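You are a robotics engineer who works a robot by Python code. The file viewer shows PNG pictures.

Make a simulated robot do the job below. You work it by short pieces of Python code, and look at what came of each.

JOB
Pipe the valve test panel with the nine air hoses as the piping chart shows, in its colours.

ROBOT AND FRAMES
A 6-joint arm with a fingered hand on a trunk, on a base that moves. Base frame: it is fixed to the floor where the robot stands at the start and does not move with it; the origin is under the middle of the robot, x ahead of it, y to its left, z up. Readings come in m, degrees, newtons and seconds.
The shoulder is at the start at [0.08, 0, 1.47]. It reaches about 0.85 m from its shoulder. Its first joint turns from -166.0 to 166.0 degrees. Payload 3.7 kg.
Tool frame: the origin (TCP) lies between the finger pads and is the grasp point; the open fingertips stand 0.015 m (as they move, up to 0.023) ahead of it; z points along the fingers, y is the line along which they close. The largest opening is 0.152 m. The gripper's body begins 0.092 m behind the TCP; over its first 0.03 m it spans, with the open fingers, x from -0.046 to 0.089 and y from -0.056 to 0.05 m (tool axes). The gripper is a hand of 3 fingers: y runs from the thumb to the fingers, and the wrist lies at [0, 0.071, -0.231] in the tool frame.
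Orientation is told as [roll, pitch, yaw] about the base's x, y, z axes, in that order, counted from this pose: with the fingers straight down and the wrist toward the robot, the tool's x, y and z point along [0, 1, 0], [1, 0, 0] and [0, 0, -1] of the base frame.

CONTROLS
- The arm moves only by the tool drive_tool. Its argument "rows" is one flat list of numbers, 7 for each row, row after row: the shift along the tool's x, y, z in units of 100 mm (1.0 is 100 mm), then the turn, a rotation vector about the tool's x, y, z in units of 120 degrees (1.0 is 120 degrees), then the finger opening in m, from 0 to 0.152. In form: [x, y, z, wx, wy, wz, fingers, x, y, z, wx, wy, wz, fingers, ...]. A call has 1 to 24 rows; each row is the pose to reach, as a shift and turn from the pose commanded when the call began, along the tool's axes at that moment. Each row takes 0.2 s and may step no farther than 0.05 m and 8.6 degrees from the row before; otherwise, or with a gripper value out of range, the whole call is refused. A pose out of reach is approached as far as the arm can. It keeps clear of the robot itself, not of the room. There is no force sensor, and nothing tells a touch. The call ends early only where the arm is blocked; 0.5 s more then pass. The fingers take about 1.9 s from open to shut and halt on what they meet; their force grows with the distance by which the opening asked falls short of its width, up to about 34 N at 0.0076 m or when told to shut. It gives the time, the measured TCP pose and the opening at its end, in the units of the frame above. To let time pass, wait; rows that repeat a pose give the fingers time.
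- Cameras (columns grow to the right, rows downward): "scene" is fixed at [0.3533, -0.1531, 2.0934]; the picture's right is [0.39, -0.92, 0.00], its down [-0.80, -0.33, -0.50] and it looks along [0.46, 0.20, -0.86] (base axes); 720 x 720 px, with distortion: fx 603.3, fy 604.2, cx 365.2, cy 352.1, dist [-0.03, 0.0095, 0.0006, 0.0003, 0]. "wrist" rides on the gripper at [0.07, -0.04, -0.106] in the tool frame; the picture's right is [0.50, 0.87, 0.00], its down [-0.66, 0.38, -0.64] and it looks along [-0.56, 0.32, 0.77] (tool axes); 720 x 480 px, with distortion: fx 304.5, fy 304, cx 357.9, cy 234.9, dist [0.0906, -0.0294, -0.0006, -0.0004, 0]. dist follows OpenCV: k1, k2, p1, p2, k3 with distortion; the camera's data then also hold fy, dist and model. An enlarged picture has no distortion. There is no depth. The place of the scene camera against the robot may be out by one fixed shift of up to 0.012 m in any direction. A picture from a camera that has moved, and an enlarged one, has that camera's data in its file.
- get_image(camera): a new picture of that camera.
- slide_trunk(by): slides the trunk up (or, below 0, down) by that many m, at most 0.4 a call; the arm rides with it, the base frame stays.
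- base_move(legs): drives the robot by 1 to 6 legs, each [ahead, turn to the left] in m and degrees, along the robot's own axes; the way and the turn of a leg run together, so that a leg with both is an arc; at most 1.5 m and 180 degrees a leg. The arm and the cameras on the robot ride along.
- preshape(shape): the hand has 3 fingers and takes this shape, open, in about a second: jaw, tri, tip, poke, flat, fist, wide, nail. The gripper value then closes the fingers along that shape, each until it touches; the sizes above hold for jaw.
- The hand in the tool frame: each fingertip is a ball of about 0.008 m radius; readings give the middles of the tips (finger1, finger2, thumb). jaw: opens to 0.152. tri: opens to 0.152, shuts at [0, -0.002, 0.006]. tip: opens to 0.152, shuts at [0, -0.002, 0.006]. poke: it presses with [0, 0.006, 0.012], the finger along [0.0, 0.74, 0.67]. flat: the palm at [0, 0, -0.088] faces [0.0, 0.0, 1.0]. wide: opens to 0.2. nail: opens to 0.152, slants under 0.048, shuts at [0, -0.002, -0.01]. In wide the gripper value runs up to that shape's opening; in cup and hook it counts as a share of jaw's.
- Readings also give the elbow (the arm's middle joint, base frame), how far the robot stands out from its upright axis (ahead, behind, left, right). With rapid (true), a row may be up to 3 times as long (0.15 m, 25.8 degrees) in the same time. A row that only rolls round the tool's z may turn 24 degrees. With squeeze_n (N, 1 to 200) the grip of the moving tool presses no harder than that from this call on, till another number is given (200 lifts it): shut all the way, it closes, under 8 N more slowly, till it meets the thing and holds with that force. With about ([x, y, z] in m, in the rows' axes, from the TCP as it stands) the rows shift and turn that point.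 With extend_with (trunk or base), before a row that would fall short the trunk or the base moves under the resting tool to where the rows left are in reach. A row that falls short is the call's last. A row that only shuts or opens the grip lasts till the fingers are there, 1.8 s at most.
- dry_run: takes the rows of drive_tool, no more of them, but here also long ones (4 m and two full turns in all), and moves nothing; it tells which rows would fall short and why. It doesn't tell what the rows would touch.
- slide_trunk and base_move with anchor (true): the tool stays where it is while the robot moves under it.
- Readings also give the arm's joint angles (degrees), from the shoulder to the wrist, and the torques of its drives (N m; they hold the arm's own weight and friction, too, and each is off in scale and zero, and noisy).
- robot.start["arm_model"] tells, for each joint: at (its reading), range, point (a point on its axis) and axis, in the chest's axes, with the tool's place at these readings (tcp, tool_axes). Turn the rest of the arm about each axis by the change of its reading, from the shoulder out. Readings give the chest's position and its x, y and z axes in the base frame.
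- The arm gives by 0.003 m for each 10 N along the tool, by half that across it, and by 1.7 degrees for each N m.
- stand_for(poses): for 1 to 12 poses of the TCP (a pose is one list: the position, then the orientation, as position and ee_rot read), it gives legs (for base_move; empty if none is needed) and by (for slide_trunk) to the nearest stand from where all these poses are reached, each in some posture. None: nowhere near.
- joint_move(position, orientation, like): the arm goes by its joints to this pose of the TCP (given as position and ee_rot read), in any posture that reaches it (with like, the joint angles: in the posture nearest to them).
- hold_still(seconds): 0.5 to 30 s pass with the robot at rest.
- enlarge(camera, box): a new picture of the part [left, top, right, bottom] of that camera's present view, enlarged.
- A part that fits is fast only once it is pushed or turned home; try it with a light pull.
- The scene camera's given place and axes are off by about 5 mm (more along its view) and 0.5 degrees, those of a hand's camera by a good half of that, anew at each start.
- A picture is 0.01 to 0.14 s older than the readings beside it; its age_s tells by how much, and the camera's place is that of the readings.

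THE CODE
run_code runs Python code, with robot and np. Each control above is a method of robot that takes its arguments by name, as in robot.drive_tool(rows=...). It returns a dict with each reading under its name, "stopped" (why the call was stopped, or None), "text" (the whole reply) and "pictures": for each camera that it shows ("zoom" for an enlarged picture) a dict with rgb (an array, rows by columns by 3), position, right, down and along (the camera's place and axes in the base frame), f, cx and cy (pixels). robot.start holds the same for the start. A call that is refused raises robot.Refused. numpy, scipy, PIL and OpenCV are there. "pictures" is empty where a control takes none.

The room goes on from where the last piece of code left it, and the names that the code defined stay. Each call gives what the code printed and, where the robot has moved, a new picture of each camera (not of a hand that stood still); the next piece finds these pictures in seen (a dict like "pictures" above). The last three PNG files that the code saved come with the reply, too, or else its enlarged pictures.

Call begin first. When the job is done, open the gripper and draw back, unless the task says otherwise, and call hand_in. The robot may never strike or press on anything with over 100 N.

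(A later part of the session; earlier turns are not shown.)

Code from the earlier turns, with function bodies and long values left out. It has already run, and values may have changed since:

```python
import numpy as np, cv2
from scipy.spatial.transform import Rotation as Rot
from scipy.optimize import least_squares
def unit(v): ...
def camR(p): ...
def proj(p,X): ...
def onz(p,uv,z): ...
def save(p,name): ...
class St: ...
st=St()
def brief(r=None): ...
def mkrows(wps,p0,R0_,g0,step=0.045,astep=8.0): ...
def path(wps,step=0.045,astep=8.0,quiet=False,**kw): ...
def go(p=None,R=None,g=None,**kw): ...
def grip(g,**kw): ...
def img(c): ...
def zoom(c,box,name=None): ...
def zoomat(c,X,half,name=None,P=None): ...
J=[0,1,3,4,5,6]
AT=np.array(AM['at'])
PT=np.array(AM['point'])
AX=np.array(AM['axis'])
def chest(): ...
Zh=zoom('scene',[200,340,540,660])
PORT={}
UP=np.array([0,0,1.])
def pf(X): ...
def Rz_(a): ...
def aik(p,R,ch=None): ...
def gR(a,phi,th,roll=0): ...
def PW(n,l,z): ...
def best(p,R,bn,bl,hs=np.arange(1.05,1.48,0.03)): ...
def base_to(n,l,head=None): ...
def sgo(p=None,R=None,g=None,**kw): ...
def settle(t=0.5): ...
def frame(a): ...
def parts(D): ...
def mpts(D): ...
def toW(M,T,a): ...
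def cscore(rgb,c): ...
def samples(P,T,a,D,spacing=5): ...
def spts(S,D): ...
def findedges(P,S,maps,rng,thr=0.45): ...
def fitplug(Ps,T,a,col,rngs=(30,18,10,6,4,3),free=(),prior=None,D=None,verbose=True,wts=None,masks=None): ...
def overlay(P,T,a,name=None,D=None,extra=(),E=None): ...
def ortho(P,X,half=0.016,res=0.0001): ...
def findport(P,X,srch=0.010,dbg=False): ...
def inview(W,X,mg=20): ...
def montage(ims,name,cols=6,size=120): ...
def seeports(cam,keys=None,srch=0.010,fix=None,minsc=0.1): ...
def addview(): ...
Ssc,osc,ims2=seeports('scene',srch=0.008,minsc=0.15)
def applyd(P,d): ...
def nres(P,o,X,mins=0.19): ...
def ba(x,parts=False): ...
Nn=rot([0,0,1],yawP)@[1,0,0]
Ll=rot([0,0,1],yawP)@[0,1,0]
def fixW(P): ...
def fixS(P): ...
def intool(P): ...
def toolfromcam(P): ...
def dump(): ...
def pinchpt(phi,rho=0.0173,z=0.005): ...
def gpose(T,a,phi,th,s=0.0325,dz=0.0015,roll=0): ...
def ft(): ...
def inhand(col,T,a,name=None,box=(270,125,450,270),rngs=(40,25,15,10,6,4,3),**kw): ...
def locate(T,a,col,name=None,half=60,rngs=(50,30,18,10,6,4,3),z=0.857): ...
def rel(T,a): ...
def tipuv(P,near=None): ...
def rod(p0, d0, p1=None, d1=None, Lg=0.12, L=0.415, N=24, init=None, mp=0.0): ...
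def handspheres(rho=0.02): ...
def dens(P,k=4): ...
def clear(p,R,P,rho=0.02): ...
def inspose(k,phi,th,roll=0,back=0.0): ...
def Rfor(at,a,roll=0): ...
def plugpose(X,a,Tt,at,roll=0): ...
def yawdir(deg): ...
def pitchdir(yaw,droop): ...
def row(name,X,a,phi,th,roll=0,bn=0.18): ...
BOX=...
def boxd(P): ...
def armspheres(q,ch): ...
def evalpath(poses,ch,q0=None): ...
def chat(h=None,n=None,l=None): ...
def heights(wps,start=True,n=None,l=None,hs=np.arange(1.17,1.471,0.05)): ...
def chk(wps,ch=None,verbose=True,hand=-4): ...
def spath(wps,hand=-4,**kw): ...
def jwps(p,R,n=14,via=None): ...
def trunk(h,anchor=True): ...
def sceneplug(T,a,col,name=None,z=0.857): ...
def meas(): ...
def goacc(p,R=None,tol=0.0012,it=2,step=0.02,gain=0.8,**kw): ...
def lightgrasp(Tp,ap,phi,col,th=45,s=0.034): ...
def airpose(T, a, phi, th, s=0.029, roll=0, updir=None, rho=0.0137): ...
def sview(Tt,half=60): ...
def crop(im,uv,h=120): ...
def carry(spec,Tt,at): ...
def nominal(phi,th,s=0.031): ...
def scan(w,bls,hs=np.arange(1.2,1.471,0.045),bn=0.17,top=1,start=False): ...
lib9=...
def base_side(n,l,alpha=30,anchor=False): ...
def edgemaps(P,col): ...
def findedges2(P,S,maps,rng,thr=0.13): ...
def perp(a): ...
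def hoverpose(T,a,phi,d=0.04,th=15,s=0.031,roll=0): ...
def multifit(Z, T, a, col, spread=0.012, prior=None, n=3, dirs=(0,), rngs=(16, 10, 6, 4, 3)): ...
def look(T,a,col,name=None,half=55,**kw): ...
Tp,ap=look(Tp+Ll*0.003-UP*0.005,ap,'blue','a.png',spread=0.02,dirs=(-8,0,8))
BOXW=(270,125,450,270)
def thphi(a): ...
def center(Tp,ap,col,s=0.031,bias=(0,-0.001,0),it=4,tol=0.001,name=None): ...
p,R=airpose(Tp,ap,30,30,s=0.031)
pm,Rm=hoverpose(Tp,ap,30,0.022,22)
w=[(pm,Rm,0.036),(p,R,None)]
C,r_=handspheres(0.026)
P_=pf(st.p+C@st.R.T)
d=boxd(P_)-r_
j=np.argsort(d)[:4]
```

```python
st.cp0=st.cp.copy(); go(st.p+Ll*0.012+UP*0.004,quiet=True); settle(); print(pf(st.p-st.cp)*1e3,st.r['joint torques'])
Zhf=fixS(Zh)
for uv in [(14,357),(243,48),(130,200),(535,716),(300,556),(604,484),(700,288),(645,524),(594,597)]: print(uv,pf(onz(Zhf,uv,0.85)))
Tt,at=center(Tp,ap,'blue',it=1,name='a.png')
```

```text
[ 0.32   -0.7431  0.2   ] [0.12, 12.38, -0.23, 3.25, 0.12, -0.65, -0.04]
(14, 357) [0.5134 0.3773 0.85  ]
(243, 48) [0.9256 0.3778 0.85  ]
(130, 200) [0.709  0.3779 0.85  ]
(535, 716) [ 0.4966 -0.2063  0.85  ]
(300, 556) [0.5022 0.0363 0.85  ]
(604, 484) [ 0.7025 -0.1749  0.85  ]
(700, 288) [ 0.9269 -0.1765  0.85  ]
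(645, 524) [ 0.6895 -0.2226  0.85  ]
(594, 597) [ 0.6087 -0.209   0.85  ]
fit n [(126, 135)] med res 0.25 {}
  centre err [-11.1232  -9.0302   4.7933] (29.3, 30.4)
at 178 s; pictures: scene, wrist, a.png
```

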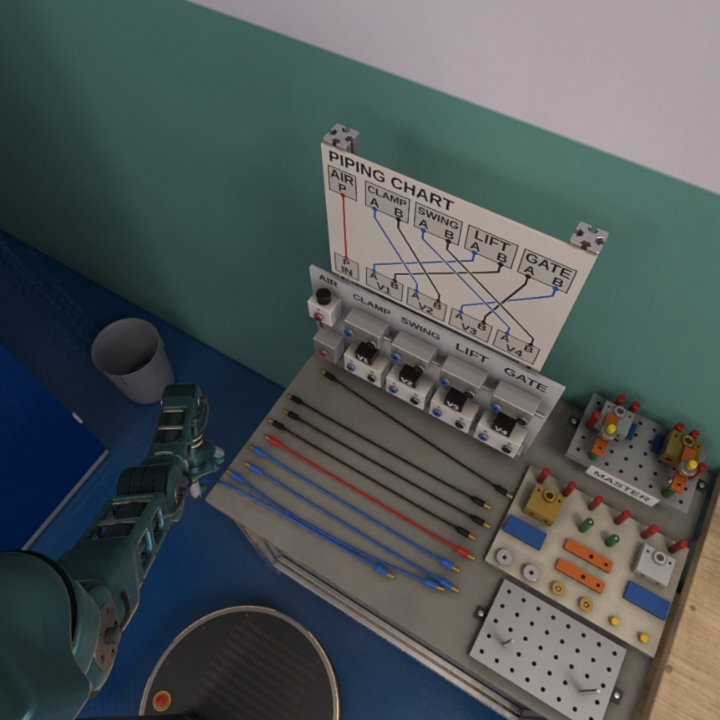

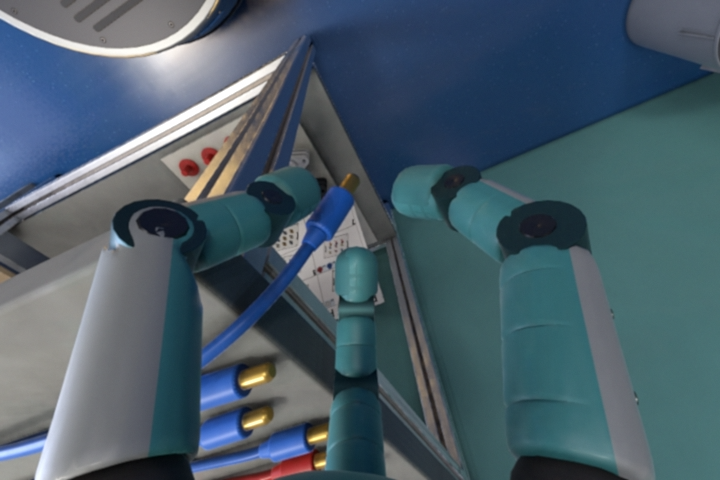

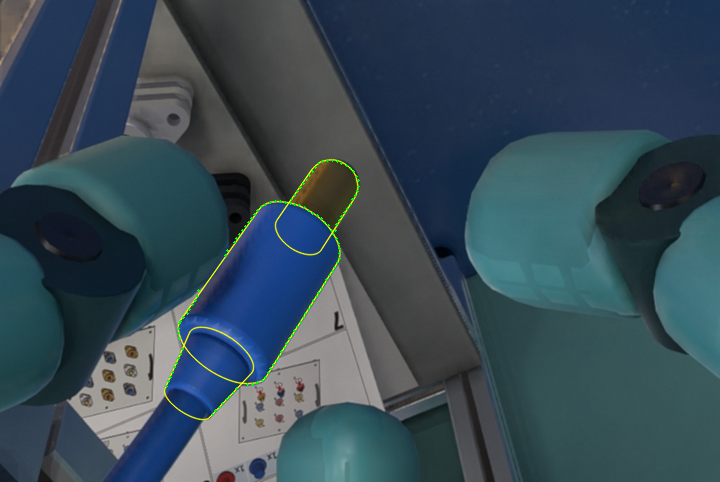

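```python
BOX[0]=((0.512,-0.62,0.80),(1.10,0.379,0.850))
BOX[7]=((0.70,-0.6,0.85),(0.95,-0.174,0.87)); BOX[9]=((0.5,-0.6,0.85),(0.69,-0.198,0.87))
def terr(): return np.linalg.norm(st.p-st.cp)
def center(Tp,ap,col,s=0.031,bias=(0,-0.001,0),it=4,tol=0.001,name=None):
    p,R=meas(); Tt=R.T@(Tp-p); at=R.T@ap
    for i in range(it):
        Z=intool(zoom('wrist',BOXW)); Tt,at=multifit(Z,Tt,at,col,spread=0.006,rngs=(12,8,5,3))
        e=(Tt-at*s)-(np.array([0,0,0.0055])+bias); print('  centre err',e*1e3,thphi(at),'track',pf(st.p-st.cp)*1e3)
        if np.linalg.norm(e)<tol or i==it-1 or np.linalg.norm(e)>0.015 or terr()>0.005: break
        go(st.cp+st.cR@e*0.85,quiet=True); Tt=Tt-e*0.85
    if name: overlay(Z,Tt,at,name,E=st.fitdat[0][2])
    return Tt,at
p_,R_=meas(); Tp=p_+R_@Tt; ap=R_@at; print(pf(Tp),pf(ap))
p,R=airpose(Tp,ap,30,36,s=0.031)
w=[(p+perp(ap)*0.008,R,0.03),(p+perp(ap)*0.002,R,None)]
if chk(w,hand=-2):
    path(w,step=0.005,astep=3,quiet=True); settle(); print(st.r['joint torques'])
    Tt,at=center(Tp,ap,'blue',name='a.png'); rel(Tt,at); print(st.r['joint torques'])
```

```text
[0.5557 0.4353 0.7872] [-0.0426  0.5543 -0.8312]
chk None
at 178 s; pictures: none, as the robot has not moved
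```

```python
def autotrunk(w,hs=None,verbose=True):
    poses=mkrows(w,st.cp,st.cR,0,0.03,6); poses=[(st.cp,st.cR,0)]+poses; h0=st.r['chest position'][2]; res=[]
    for h in (np.r_[h0,np.arange(1.17,1.472,0.01)] if hs is None else hs):
        e=evalpath(poses,chat(h))
        if e: res.append((min(e['m'],e['q5']-5,e['arm']/2,25)-(100 if e['jump']>45 else 0)-abs(h-h0)*10+(2 if h==h0 and e['m']>8 else 0),float(h),e))
    if not res: print('no height'); return None
    b=max(res,key=lambda t:t[0])
    if verbose: print('trunk %.3f'%b[1],{k:(float(v) if k!='q' else v.tolist()) for k,v in b[2].items()})
    return b
b=autotrunk(w)
if b and b[0]>1:
    trunk(b[1])
    if chk(w,hand=-2):
        path(w,step=0.005,astep=3,quiet=True); settle(); print(st.r['joint torques'])
        Tt,at=center(Tp,ap,'blue',name='a.png'); rel(Tt,at); print(st.r['joint torques'])
```

```text
trunk 1.440 {'m': 5.6, 'jump': 6.3, 'hand': 7.0, 'arm': 179.0, 'q': [-37.0, 37.0, 0.0, 28.0, 1.0, -107.0, 5.0], 'q5': 106.6}
chk {'m': np.float64(7.4), 'jump': np.float64(7.9), 'hand': 7, 'arm': 182, 'q': array([ -37.,   38.,    0.,   25.,    1., -105.,    5.]), 'q5': np.float64(104.6)}
[0.08, 13.45, -0.23, 2.7, 0.04, -0.64, -0.01]
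fit n [(136, 145)] med res 0.28 {}
  centre err [-1.8895 -0.5679  0.2904] (36.3, 29.6) track [ 0.6996  0.3837 -1.0772]
fit n [(126, 147)] med res 0.27 {}
  centre err [-1.2255  0.3176 -0.0699] (36.4, 29.7) track [-0.7009  1.8635 -1.8939]
fit n [(135, 147)] med res 0.34 {}
  centre err [-0.1101 -0.6553 -0.0052] (36.2, 29.6) track [ 0.5245  2.453  -0.283 ]
s 16.0 up 19.4 left -2.3 d 19.5 | s 36.9 up -9.0 left -21.2 d 23.1 | s 36.5 up -8.5 left 18.7 d 20.5
[0.38, 13.18, -0.2, 2.59, 0.0, -0.66, -0.07]
at 182 s; pictures: scene, wrist, a.png
```

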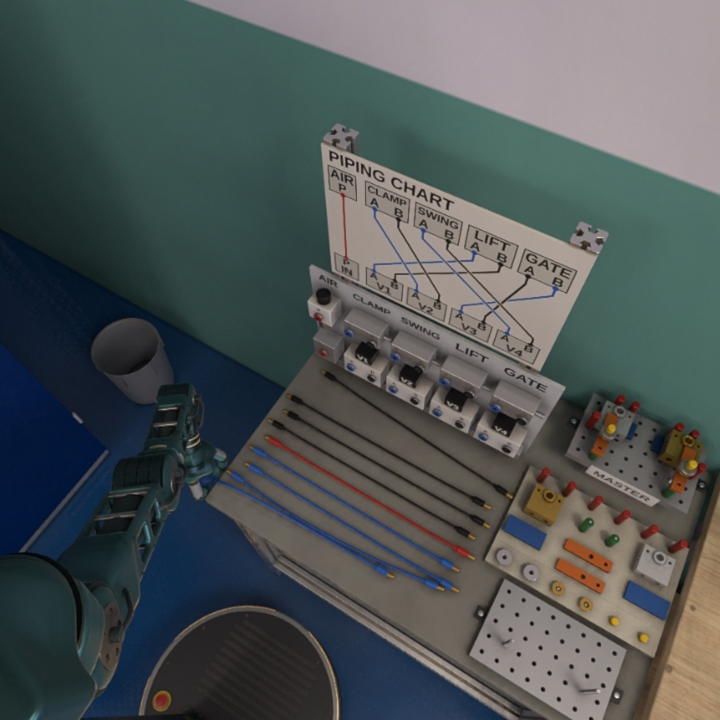

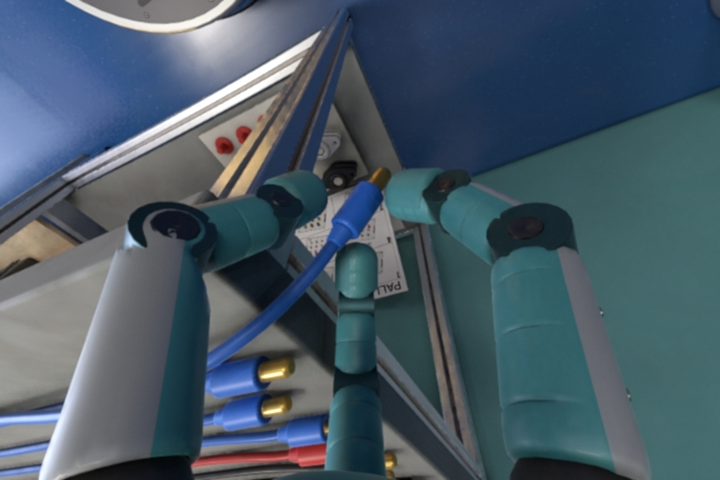

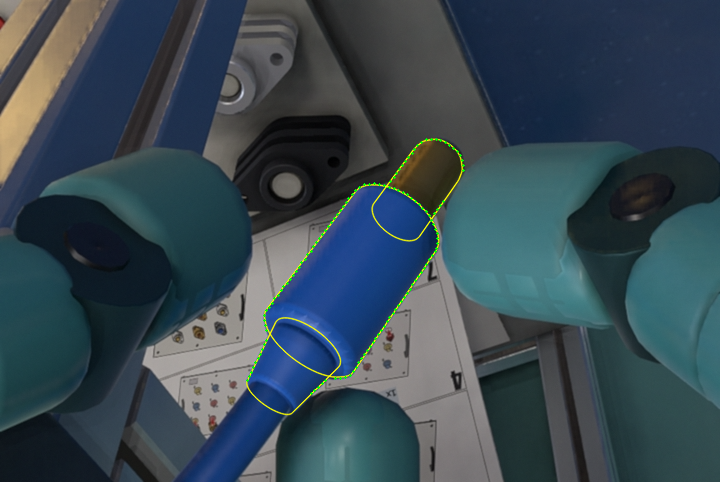

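```python
def inhand(col,T,a,name=None,spread=0.004,dirs=(0,),box=BOXW,prior=None):
    Z=intool(zoom('wrist',box)); T,a=multifit(Z,T,a,col,spread=spread,rngs=(14,9,6,4,3),prior=prior)
    print('  T_t',T*1e3,thphi(a)); rel(T,a); st.Z=Z
    if name: overlay(Z,T,a,name,E=st.fitdat[0][2])
    return T,a
grip(0.0,squeeze_n=10,quiet=True); settle(1.0); print(ft())
Tt1,at1=inhand('blue',Tt,at,'a.png')
w=[plugpose(PW(0.555,0.455,0.85),pitchdir(90,25),Tt,at)+(None,),plugpose(PW(0.57,0.43,0.93),pitchdir(75,0),Tt,at)+(None,)]
if chk(w): path(w,step=0.012,astep=4,quiet=True); settle(); print(ft()); Tt1,at1=inhand('blue',Tt1,at1,'b.png')
```

```text
('rho', array([13.7, 14.3, 12. ]), 'z', array([4.8, 6.2, 5.7]), 'w', 0.0122, 'h', array([-36.2, -36.7, -36.3]))
fit n [(51, 118)] med res 0.84 {}
  T_t [-0.3727 15.6235 58.9919] (36.9, 20.2)
s 38.2 up 39.4 left 12.1 d 41.3 | s 50.7 up 20.4 left 3.6 d 20.7 | s 48.0 up 25.1 left 25.9 d 36.1
chk {'m': np.float64(-2.9), 'jump': np.float64(15.7), 'hand': 5, 'arm': 179, 'q': array([  -5.,    4.,    0.,   92.,   42., -116.,  -12.]), 'q5': np.float64(111.2)}
at 184 s; pictures: scene, wrist, a.png
```

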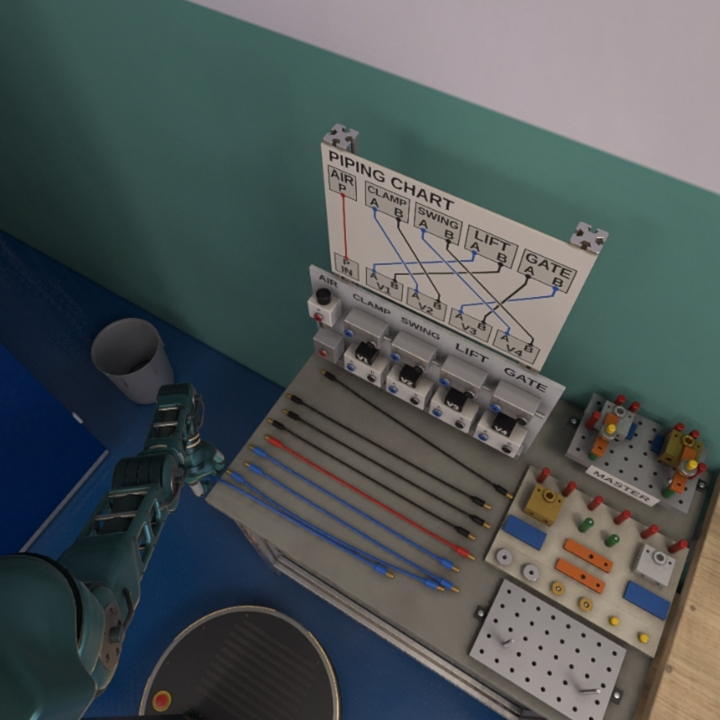

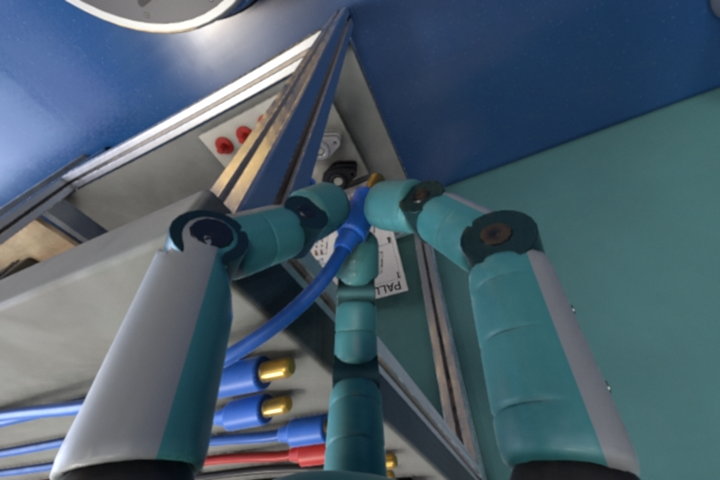

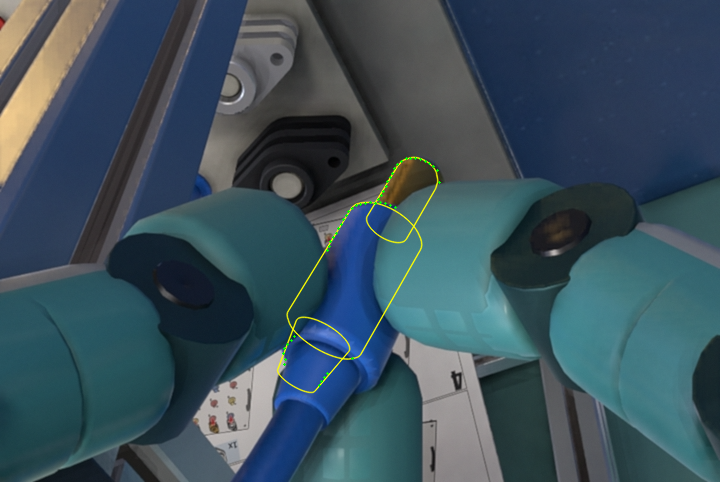

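```python
lib9=lib9.replace("and tout[j]<0.5:","and (tout[j]<0.5 or SS[i]>0.035):").replace("    F,sb,sc_,teal=maps; t=","    SS=spts(S,DIM)[:,0]; F,sb,sc_,teal=maps; t=")
open('lib9.py','w').write(lib9); exec(lib9)
def fprior(F=None,d0=0.0127,w=1500,frame=None):
    F=np.array(st.r['fingertips']) if F is None else F
    if frame is not None: F=frame[0]+F@frame[1].T
    def pr(T,a):
        d=F-T; s=-(d@a); r=np.linalg.norm(d+np.outer(s,a),axis=1)
        return (r-d0)*w*np.where(s>0.04,0.3,1)
    return pr
def inhand(col,T,a,name=None,spread=0.004,dirs=(0,),box=BOXW,coarse=True):
    Z=intool(zoom('wrist',box)); pr=fprior()
    if coarse: T,a=multifit(Z,T,a,col,spread=spread,rngs=(20,14,9,6,4,3),prior=pr,dirs=dirs)
    else: T,a,_=fitplug([Z],T,a,col,rngs=(14,9,6,4,3),prior=pr)
    print('  T_t',T*1e3,thphi(a)); rel(T,a); st.Z=Z
    if name: overlay(Z,T,a,name,E=st.fitdat[0][2])
    return T,a
Tt,at=inhand('blue',*nominal(25,28,0.029),'a.png')
w=[plugpose(PW(0.555,0.455,0.85),pitchdir(90,25),Tt,at)+(None,),plugpose(PW(0.57,0.43,0.93),pitchdir(60,0),Tt,at)+(None,)]
b=autotrunk(w)
```

```text
fit n [(76, 135)] med res 0.55 {}
  T_t [10.6355  6.9449 32.4138] (25.4, 28.4)
s 24.5 up 12.8 left 0.7 d 12.8 | s 32.3 up -7.0 left -11.2 d 13.2 | s 31.9 up -4.9 left 11.8 d 12.7
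trunk 1.442 {'m': -0.3, 'jump': 15.6, 'hand': 4.0, 'arm': 169.0, 'q': [-3.0, -7.0, 0.0, 97.0, 52.0, -98.0, -11.0], 'q5': 98.4}
at 184 s; pictures: a.png
```

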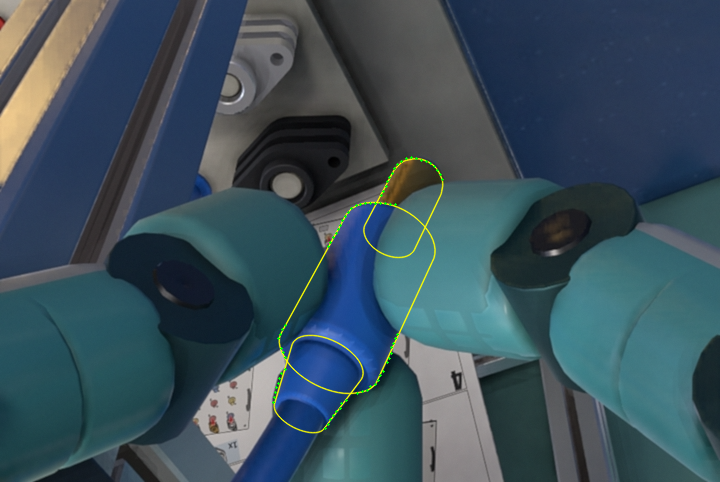

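```python
w=[plugpose(PW(0.555,0.47,0.815),pitchdir(90,30),Tt,at)+(None,),plugpose(PW(0.565,0.475,0.87),pitchdir(80,0),Tt,at)+(None,),plugpose(PW(0.60,0.42,0.93),pitchdir(55,0),Tt,at)+(None,)]
b=autotrunk(w)
if chk(w):
    path(w,step=0.012,astep=4,quiet=True); trunk(1.468); settle(); print(ft()); Tt,at=inhand('blue',Tt,at,'a.png')
    w=carry([(PW(0.70,0.22,1.03),35,0),(PW(0.77,0.03,1.03),10,0),(PORT['4A']-Nn*0.05+UP*0.01,0,0)],Tt,at); autotrunk(w)
```

```text
trunk 1.442 {'m': 4.0, 'jump': 12.8, 'hand': 5.0, 'arm': 119.0, 'q': [-2.0, -6.0, 0.0, 95.0, 53.0, -95.0, -9.0], 'q5': 95.3}
chk {'m': np.float64(4.0), 'jump': np.float64(12.1), 'hand': 5, 'arm': 119, 'q': array([ -2.,  -6.,   0.,  95.,  53., -95.,  -9.]), 'q5': np.float64(95.3)}
('rho', array([13.7, 13. , 12.3]), 'z', array([4.8, 5.5, 5. ]), 'w', 0.0128, 'h', array([93.3, 75.5, 75.9]))
fit n [(32, 133)] med res 0.18 {}
  T_t [ 9.518   6.3354 32.6281] (21.9, 30.1)
s 25.0 up 12.5 left 0.5 d 12.5 | s 31.4 up -5.7 left -11.1 d 12.4 | s 32.0 up -5.3 left 11.7 d 12.9
trunk 1.470 {'m': 5.5, 'jump': 23.0, 'hand': 61.0, 'arm': 176.0, 'q': [43.0, 40.0, 0.0, 22.0, 59.0, -70.0, -29.0], 'q5': 70.2}
at 192 s; pictures: scene, wrist, a.png
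```

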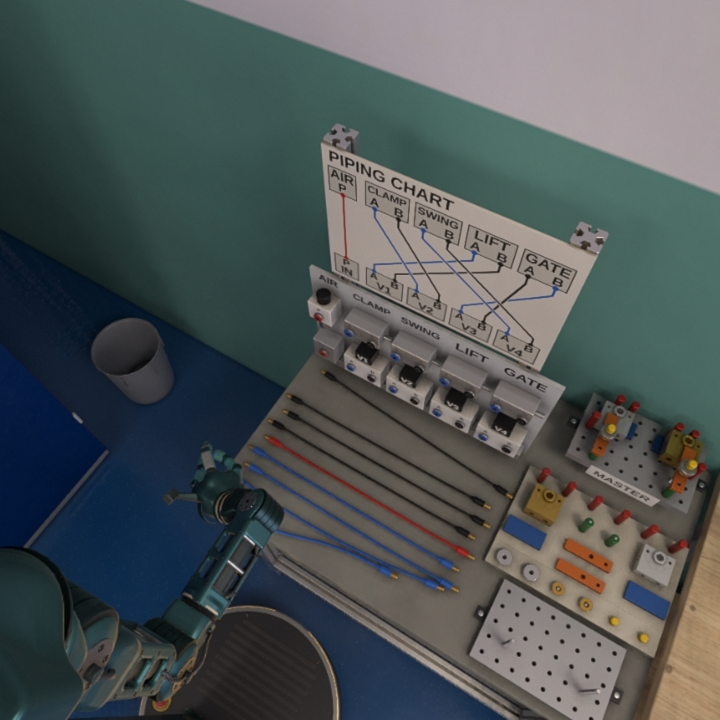

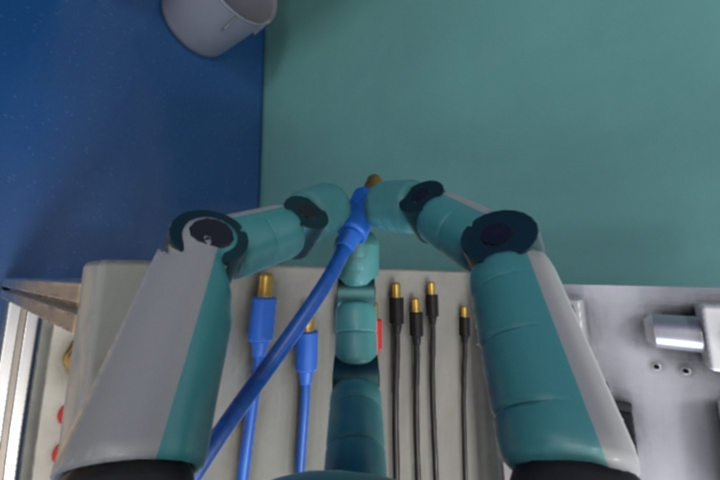

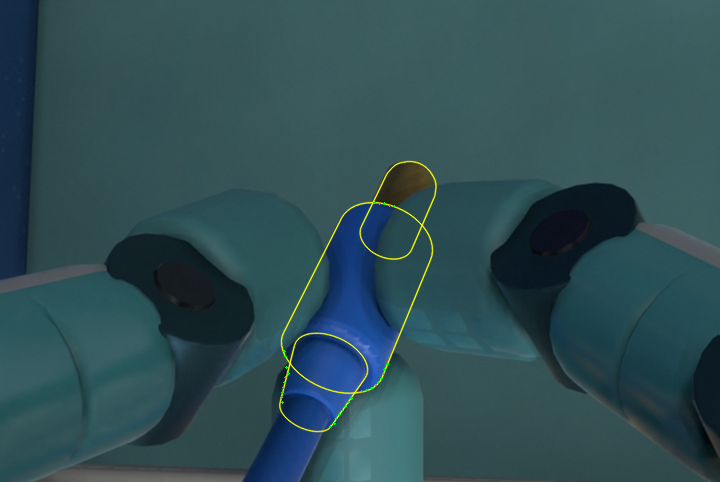

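```python
w=carry([(PW(0.72,0.28,1.02),45,0),(PW(0.79,0.10,1.05),25,0)],Tt,at)
spath(w,step=0.02,astep=5,quiet=True); print(ft()); save(crop(img('scene')['rgb'],(380,520),190),'a.png')
w=carry([(PW(0.81,-0.03,1.0),5,0),(PORT['4A']-Nn*0.04+UP*0.005,0,0)],Tt,at); b=autotrunk(w); trunk(b[1])
spath(w,step=0.02,astep=5,quiet=True); settle(); print(ft()); brief()
Tt,at=inhand('blue',Tt,at,'b.png',box=(270,105,480,270))
Zs=fixS(zoomat('scene',st.p+st.R@Tt,60,'c.png'))
```

```text
('rho', array([13.7, 13.6, 12.3]), 'z', array([6.1, 4.8, 5. ]), 'w', 0.0121, 'h', array([209.6, 191.4, 192. ]))
trunk 1.450 {'m': 7.0, 'jump': 16.8, 'hand': 62.0, 'arm': 195.0, 'q': [42.0, 38.0, 0.0, 29.0, 58.0, -72.0, -24.0], 'q5': 72.4}
('rho', array([14. , 12.8, 12.3]), 'z', array([5.1, 5.2, 5. ]), 'w', 0.0127, 'h', array([114.4,  96.4,  96.1]))
t 201.3 p [ 0.7979 -0.173   0.9533] rpy [65.2, -27.8, -86.3] w 0.0127 q [41.7, 39.1, 0.0, 27.4, 58.3, -71.3, -24.5] stop None
fit n [(60, 111)] med res 0.31 {}
  T_t [ 8.2285  5.2818 33.4194] (18.1, 27.1)
s 25.6 up 12.9 left 0.8 d 12.9 | s 31.7 up -5.6 left -10.7 d 12.1 | s 31.6 up -5.9 left 11.8 d 13.2
at 203 s; pictures: scene, wrist, a.png, b.png, c.png
```

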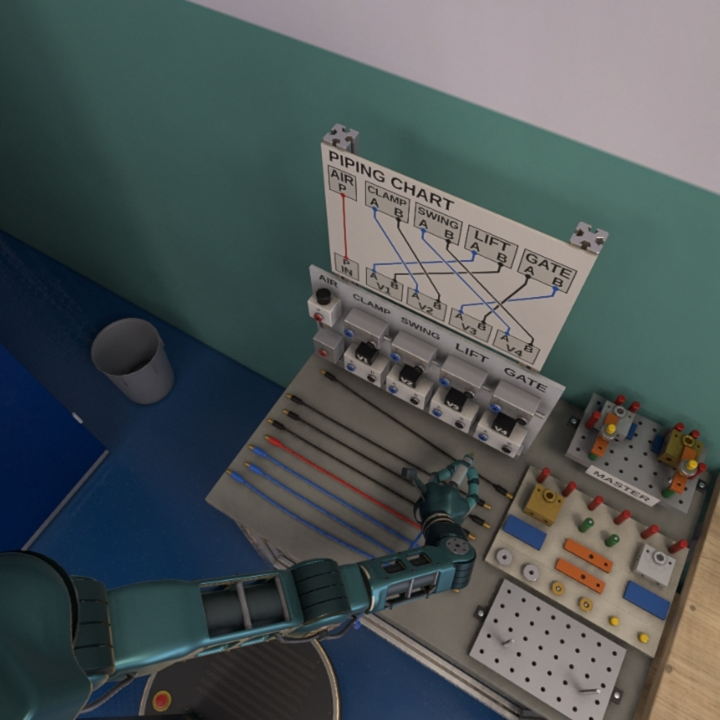

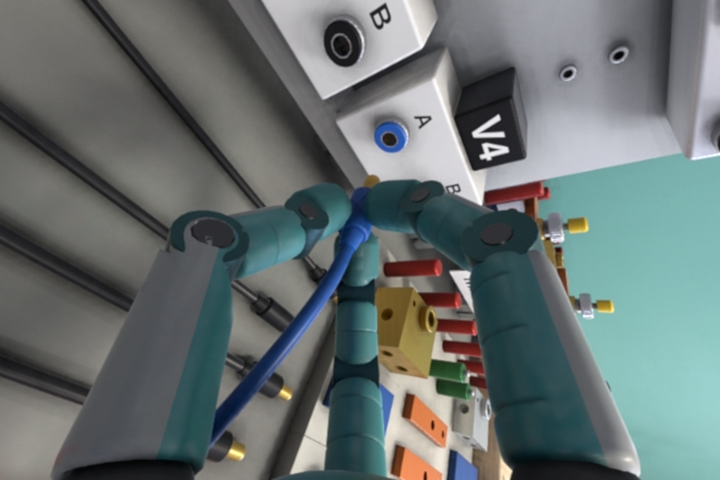

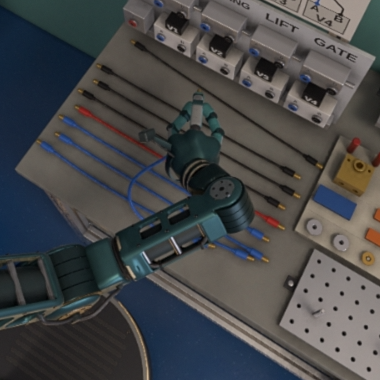

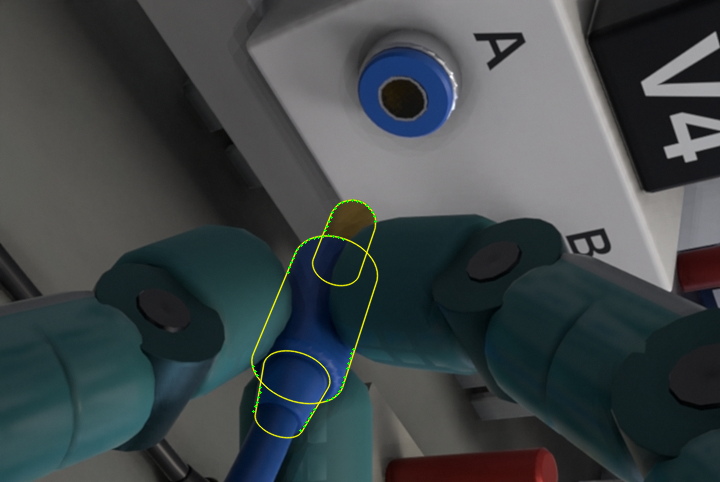

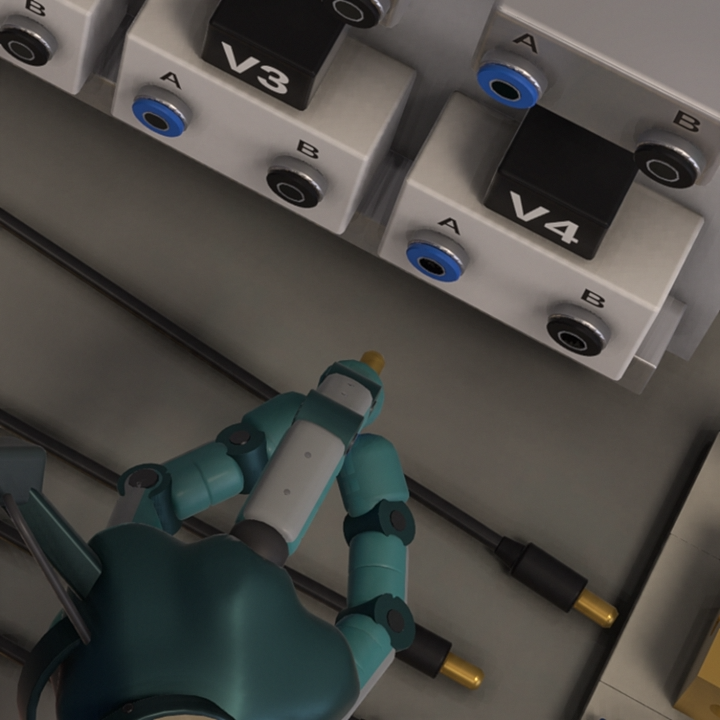

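```python
lib10 = r'''
def pnp(W,o):
    ks=[k for k,v in o.items() if v['sc']>0.17]
    def f(d):
        P=applyd(W,d); Rc=camR(P); r=[]
        for k in ks:
            c=(PORT[k]-P['position'])@Rc; r+=list((c[:2]/c[2]-o[k]['n'])*c[2]*1e3/0.15)
        return np.r_[r,d/[1,1,1,.15,.15,.15]]
    return least_squares(f,np.zeros(6),loss='soft_l1').x,ks
SOFF={}
for k,v in osc.items():
    P=fixS(Ssc); Rc=camR(P); c=(PORT[k]-P['position'])@Rc; SOFF[k]=Rc@np.r_[(c[:2]/c[2]-v['n'])*c[2],0]
def fixSk(P,k):
    Q=fixS(P); Q['position']=Q['position']+SOFF[k]; return Q
def near(k,d=0.16): return [j for j in PORT if np.linalg.norm(PORT[j]-PORT[k])<d]
def measure(k,col,Tt,at,name=None,coarse=False,scene=True):
    W,o,ims=seeports('wrist',near(k),srch=0.005,fix=fixW); W=fixW(W); d,ks=pnp(W,o)
    Zw=applyd(fixW(zoom('wrist',(280,135,450,255))),d); p,R=toolfromcam(Zw); T=p+R@Tt; a=R@at
    pr=fprior(frame=(p,R),w=1000)
    if coarse: T,a=multifit(Zw,T,a,col,spread=0.004,rngs=(14,9,6),prior=pr)
    Ps=[Zw]
    if scene: Ps.append(fixSk(zoomat('scene',T,60,P=fixS(img('scene'))),k))
    T,a,_=fitplug(Ps,T,a,col,rngs=(14,9,6,4,3),prior=pr,wts=[1,2.5],verbose=False)
    e=pf(T-PORT[k])*1e3; b=pf(a); Tt,at=R.T@(T-p),R.T@a
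    print(f'  {k} tip n{e[0]:.1f} l{e[1]:.2f} z{e[2]:.2f} yaw {np.degrees(b[1]):.1f} pitch {np.degrees(b[2]):.1f} | hand',(Tt*1e3).round(1),thphi(at),'edges',[len(x[1]) for x in st.fitdat],ks,d[:3].round(1))
    if name:
        ax=[PORT[k]]; ims=[overlay(P,T,a,E=x[2],extra=ax) for P,x in zip(Ps,st.fitdat)]
        out=[crop(ims[0],proj(Zw,T-a*0.015),200)]
        if scene: out.append(cv2.resize(crop(ims[1],proj(Ps[1],T),80),(400,400),interpolation=cv2.INTER_CUBIC))
        save(np.hstack(out),name)
    return T,a,Tt,at
def correct(k,T,a,gap,gain=1.0,rotgain=1.0,off=(0,0),**kw):
    ax=np.cross(a,Nn); dR=Rot.from_rotvec(ax*rotgain).as_matrix(); tgt=PORT[k]-Nn*gap+Ll*off[0]+UP*off[1]
    p=T+dR@(st.cp-T)+(tgt-T)*gain; sgo(p,dR@st.cR,quiet=True,hand=-8,**kw)
'''
open('lib10.py','w').write(lib10); exec(lib10)
trunk(1.38); settle()
T,a,Tt,at=measure('4A','blue',Tt,at,'a.png')
correct('4A',T,a,0.012,step=0.01); settle()
T,a,Tt,at=measure('4A','blue',Tt,at)
correct('4A',T,a,0.006,step=0.01); settle()
T,a,Tt,at=measure('4A','blue',Tt,at,'b.png'); brief(); print(st.r['joint torques'])
```

```text
4A tip n-39.6 l1.84 z3.44 yaw -0.0 pitch -4.8 | hand [ 8.6  4.7 32. ] (17.1, 29.6) edges [82, 12] ['3B', '4A'] [ 0.9 -0.8 -1.1]
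  4A tip n-11.2 l0.53 z-0.21 yaw 1.0 pitch 0.3 | hand [ 8.2  4.8 33.1] (17.4, 26.1) edges [83, 14] ['3B', '4A'] [ 0.2 -2.3 -1.3]
  4A tip n-6.7 l-0.21 z0.56 yaw -0.4 pitch -0.0 | hand [ 8.6  4.7 32.3] (17.5, 28.2) edges [85, 15] ['3B', '4A'] [ 0.4 -0.8 -0.9]
t 213.7 p [ 0.8306 -0.1817  0.9471] rpy [70.0, -28.7, -89.1] w 0.0121 q [39.9, 37.2, 0.0, 42.8, 58.7, -75.3, -14.5] stop None
[0.13, 14.42, -0.24, 4.55, 0.97, -0.07, -0.17]
at 214 s; pictures: scene, wrist, a.png, b.png
```

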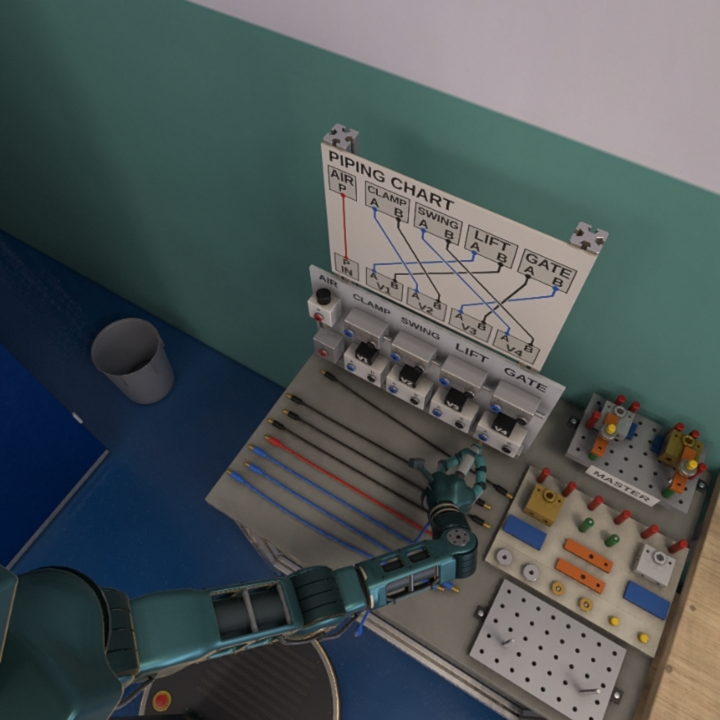

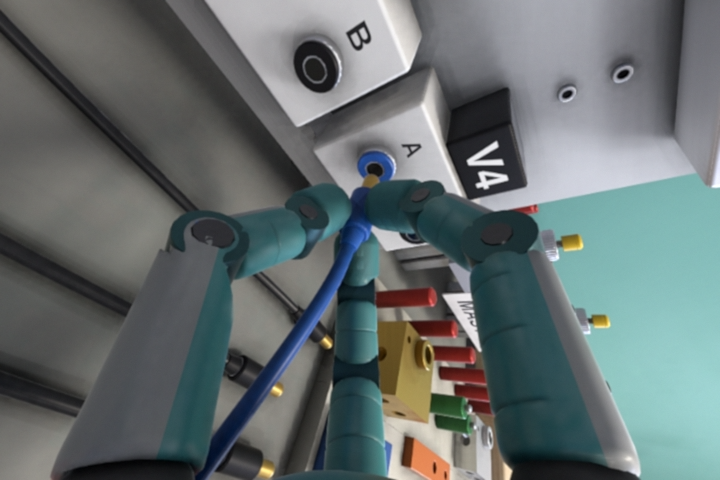

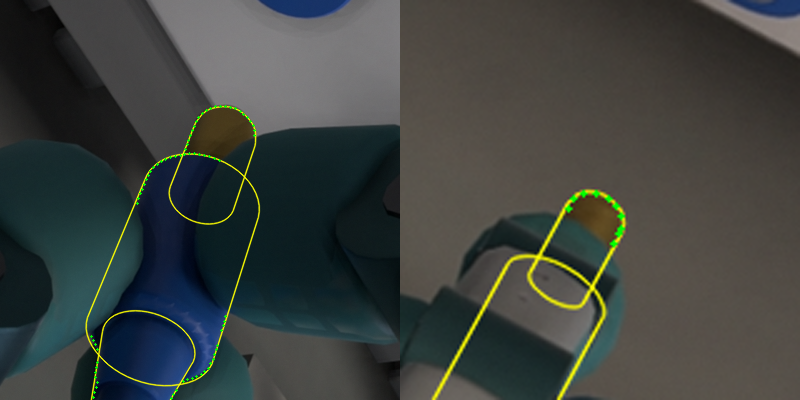

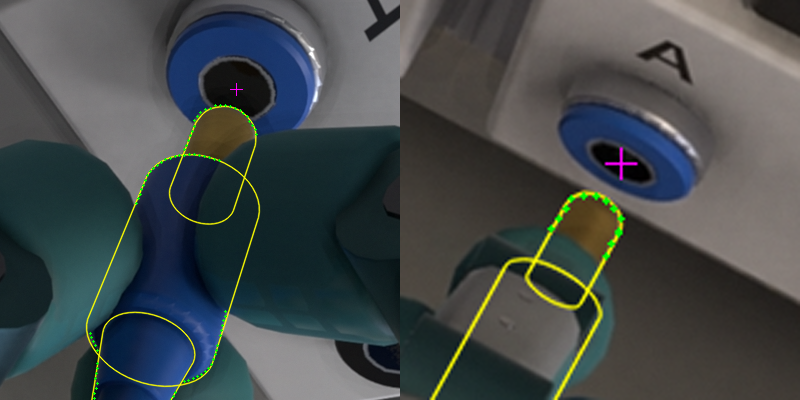

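```python
def jac(q,X):
    cp,cR=chest(); R=np.eye(3); t=np.zeros(3); cols=[]; Xl=cR.T@(X-cp)
    for j in J:
        ax=R@unit(AX[j]); pt=R@PT[j]+t; cols.append(cR@np.cross(ax,Xl-pt))
        Rj=Rot.from_rotvec(unit(AX[j])*np.radians(q[j]-AT[j])).as_matrix(); t=R@(PT[j]-Rj@PT[j])+t; R=R@Rj
    return np.array(cols)
def tq(): return np.array(st.r['joint torques'])[J]
def force(t0):
    w=np.array([1,0.6,1,3,3,3.]); A=jac(st.q,st.p); return pf(np.linalg.lstsq(A*w[:,None],(tq()-t0)*w,rcond=None)[0]).round(1)
t0=tq(); p0=st.cp.copy()
for d_,nm in [(0.011,None),(0.017,'a.png'),(0.0215,'b.png')]:
    go(p0+Nn*d_,step=0.003,quiet=True); settle()
    print('cmd',d_,'F',force(t0),'track',pf(st.p-st.cp)*1e3,ft())
    T,a,Tt,at=measure('4A','blue',Tt,at,nm,scene=False)
    if force(t0)[0]>15: break
Zs=zoomat('scene',PORT['4A'],60,'c.png')
```

```text
cmd 0.011 F [ 2.3 -0.4  0.5] track [ 0.095  -1.2554 -0.2245] ('rho', array([14. , 12.8, 12.3]), 'z', array([5.1, 5.2, 5. ]), 'w', 0.0121, 'h', array([109.3,  90.8,  90.5]))
  4A tip n4.9 l-1.52 z-1.45 yaw -1.5 pitch -4.1 | hand [ 6.5  4.5 33.7] (13.4, 32.3) edges [77] ['3B', '4B'] [ 0.2 -1.  -2.4]
cmd 0.017 F [ 4.6 -0.2  0. ] track [-1.4379 -3.55   -1.5245] ('rho', array([14. , 12.8, 12.3]), 'z', array([5.1, 5.2, 5. ]), 'w', 0.0121, 'h', array([108. ,  89.5,  89.2]))
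  4A tip n11.1 l-0.72 z-0.74 yaw 3.2 pitch 1.8 | hand [ 8.1  4.9 35. ] (19.7, 18.0) edges [63] ['3B', '4B'] [-0.  -1.3 -1.8]
cmd 0.0215 F [7.6 0.1 0.4] track [-3.3621 -1.063  -1.2245] ('rho', array([14.5, 12.4, 12.3]), 'z', array([4.1, 4.9, 5. ]), 'w', 0.0146, 'h', array([109. ,  89. ,  89.5]))
  4A tip n11.9 l-0.72 z-0.78 yaw 2.6 pitch 2.0 | hand [ 8.5  4.9 33.5] (20.0, 19.8) edges [63] ['3B', '4B'] [-0.3 -0.6 -2.3]
at 219 s; pictures: scene, wrist, a.png, b.png, c.png
```

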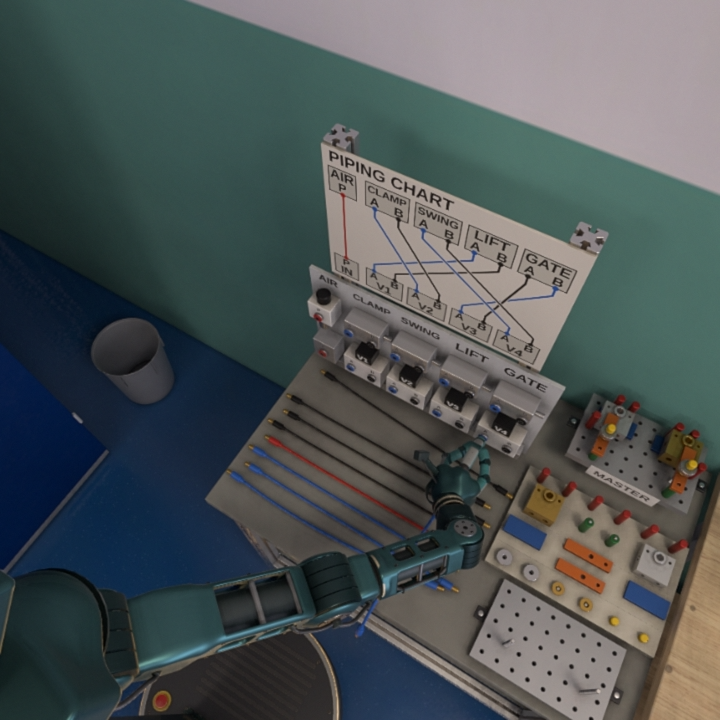

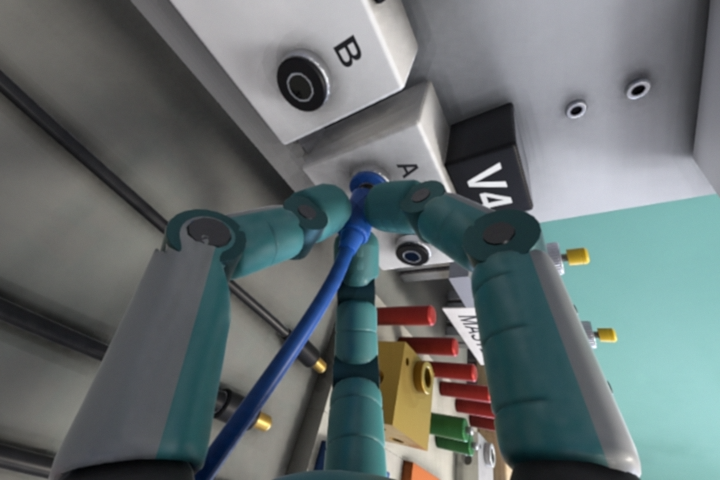

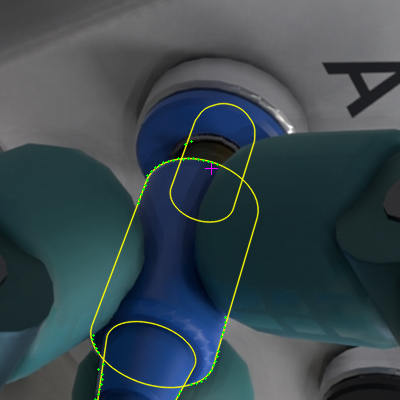

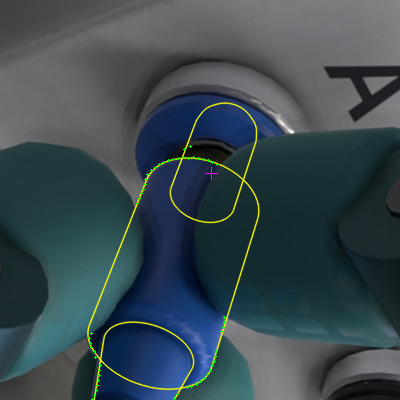

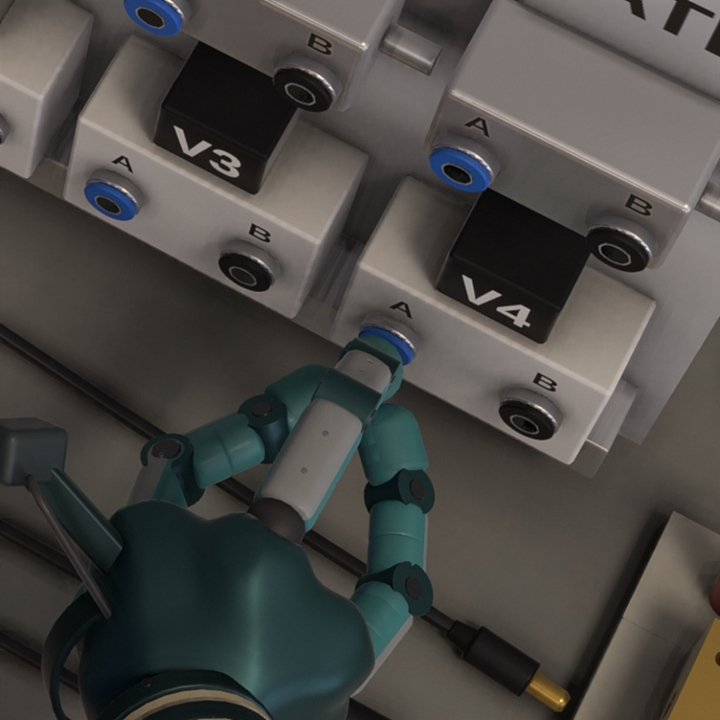

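```python
go(None,None,0.0,squeeze_n=25,quiet=True); settle(); print(ft())
for d_,nm in [(0.0245,'a.png'),(0.027,'b.png'),(0.0295,'c.png')]:
    go(p0+Nn*d_,step=0.002,quiet=True); settle()
    print('cmd',d_,'F',force(t0),'track',pf(st.p-st.cp)*1e3,ft())
    T,a,Tt,at=measure('4A','blue',Tt,at,nm,scene=False)
    if force(t0)[0]>22: break
```

```text
('rho', array([12.6, 12.5, 11.6]), 'z', array([3.9, 4. , 3.8]), 'w', 0.0141, 'h', array([107.6,  89.4,  89.7]))
cmd 0.0245 F [10.5 -1.3 -2.3] track [-5.2027 -1.4033 -0.8245] ('rho', array([12.6, 12.5, 11.6]), 'z', array([3.9, 4. , 3.8]), 'w', 0.0142, 'h', array([107.7,  89.5,  89.8]))
  4A tip n12.2 l-0.52 z-0.89 yaw 2.4 pitch 0.2 | hand [ 7.9  4.  32.3] (17.9, 19.4) edges [55] ['3B', '4B'] [ 0.8 -0.1 -0.9]
cmd 0.027 F [ 8.5 -1.1 -1.1] track [-4.9029 -1.9146 -1.5245] ('rho', array([12.6, 12.5, 11.6]), 'z', array([3.9, 4. , 3.8]), 'w', 0.014, 'h', array([107. ,  88.8,  89.1]))
  4A tip n14.8 l-0.51 z-1.02 yaw 1.5 pitch -1.3 | hand [ 7.4  3.8 32.1] (16.4, 22.0) edges [53] ['3B', '4B'] [-0.1 -0.6 -1.8]
cmd 0.0295 F [11.3 -1.4 -2. ] track [-6.2273  0.4745 -1.7245] ('rho', array([12.6, 12.5, 11.6]), 'z', array([3.9, 4. , 3.8]), 'w', 0.0145, 'h', array([106.8,  88.6,  88.9]))
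  4A tip n16.7 l-1.18 z-1.82 yaw 1.2 pitch -1.4 | hand [ 6.7  4.2 33. ] (16.2, 22.6) edges [50] ['3B', '4B'] [ 0.7  0.7 -2.2]
at 224 s; pictures: scene, wrist, a.png, b.png, c.png
```

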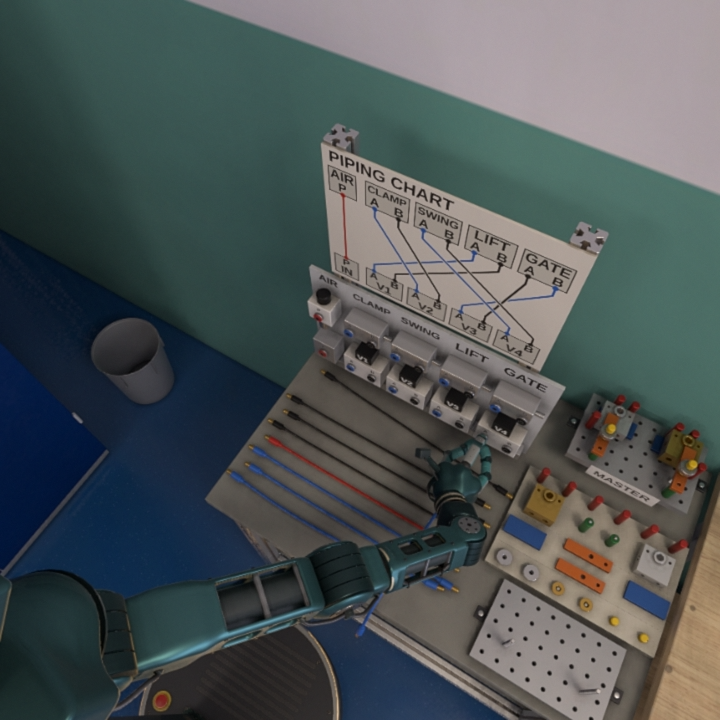

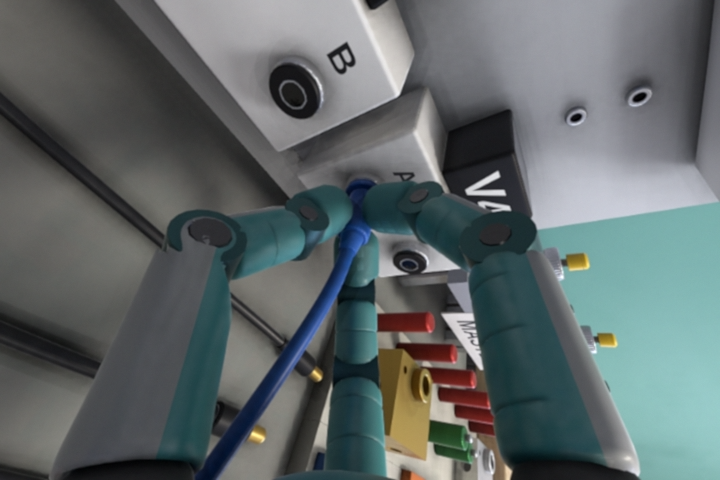

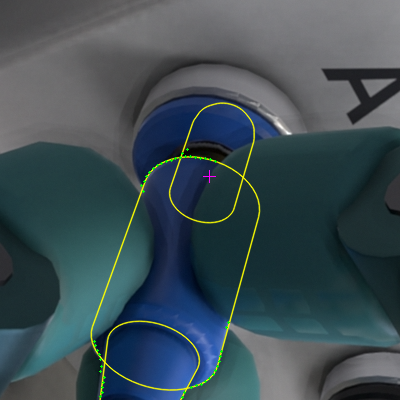

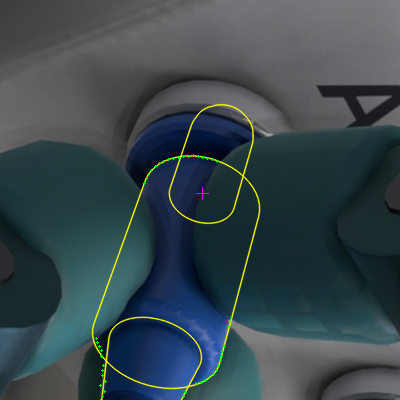

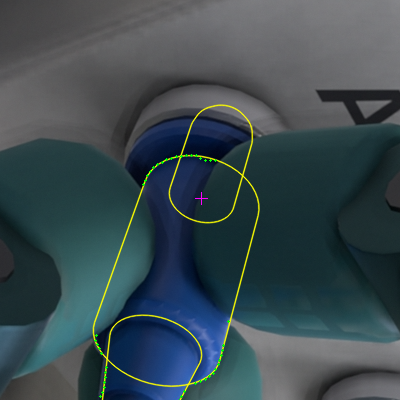

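```python
go(p0+Nn*0.0205,step=0.003,quiet=True); settle(); print('F',force(t0),'track',pf(st.p-st.cp)*1e3)
T,a,Tt,at=measure('4A','blue',Tt,at,None,scene=False)
go(p0+Nn*0.0225,step=0.003,quiet=True); grip(0.03,quiet=True,squeeze_n=10)
sgo(st.cp-Nn*0.02+UP*0.006,step=0.01,quiet=True); sgo(st.cp-Nn*0.03+UP*0.06,step=0.02,quiet=True); settle()
Zs=fixSk(zoomat('scene',PORT['4A'],60,P=fixS(img('scene'))),'4A'); 
T,a,_=fitplug([Zs],PORT['4A']+Nn*0.0146,Nn,'blue',rngs=(14,9,6,4,3),prior=lambda T,a:[(T[2]-PORT['4A'][2])*1e4,a[2]*300]); print(pf(T-PORT['4A'])*1e3,pf(a))
save(np.hstack([crop(Zs['rgb'],proj(Zs,PORT['4A']),120),crop(overlay(Zs,T,a),proj(Zs,PORT['4A']),120)]),'a.png')
```

```text
F [-2.9  1.   0.5] track [ 1.6685 -0.9954 -0.7245]
  4A tip n15.4 l-0.69 z-1.06 yaw -0.5 pitch -2.2 | hand [ 6.9  4.4 32.5] (15.2, 28.1) edges [52] ['3B', '4B'] [ 0.5 -0.5 -1.6]
fit n [(24, 59)] med res 0.18 {}
[14.5464 -0.1788 -0.0001] [ 1.     -0.0032  0.0001]
at 230 s; pictures: scene, wrist, a.png
```

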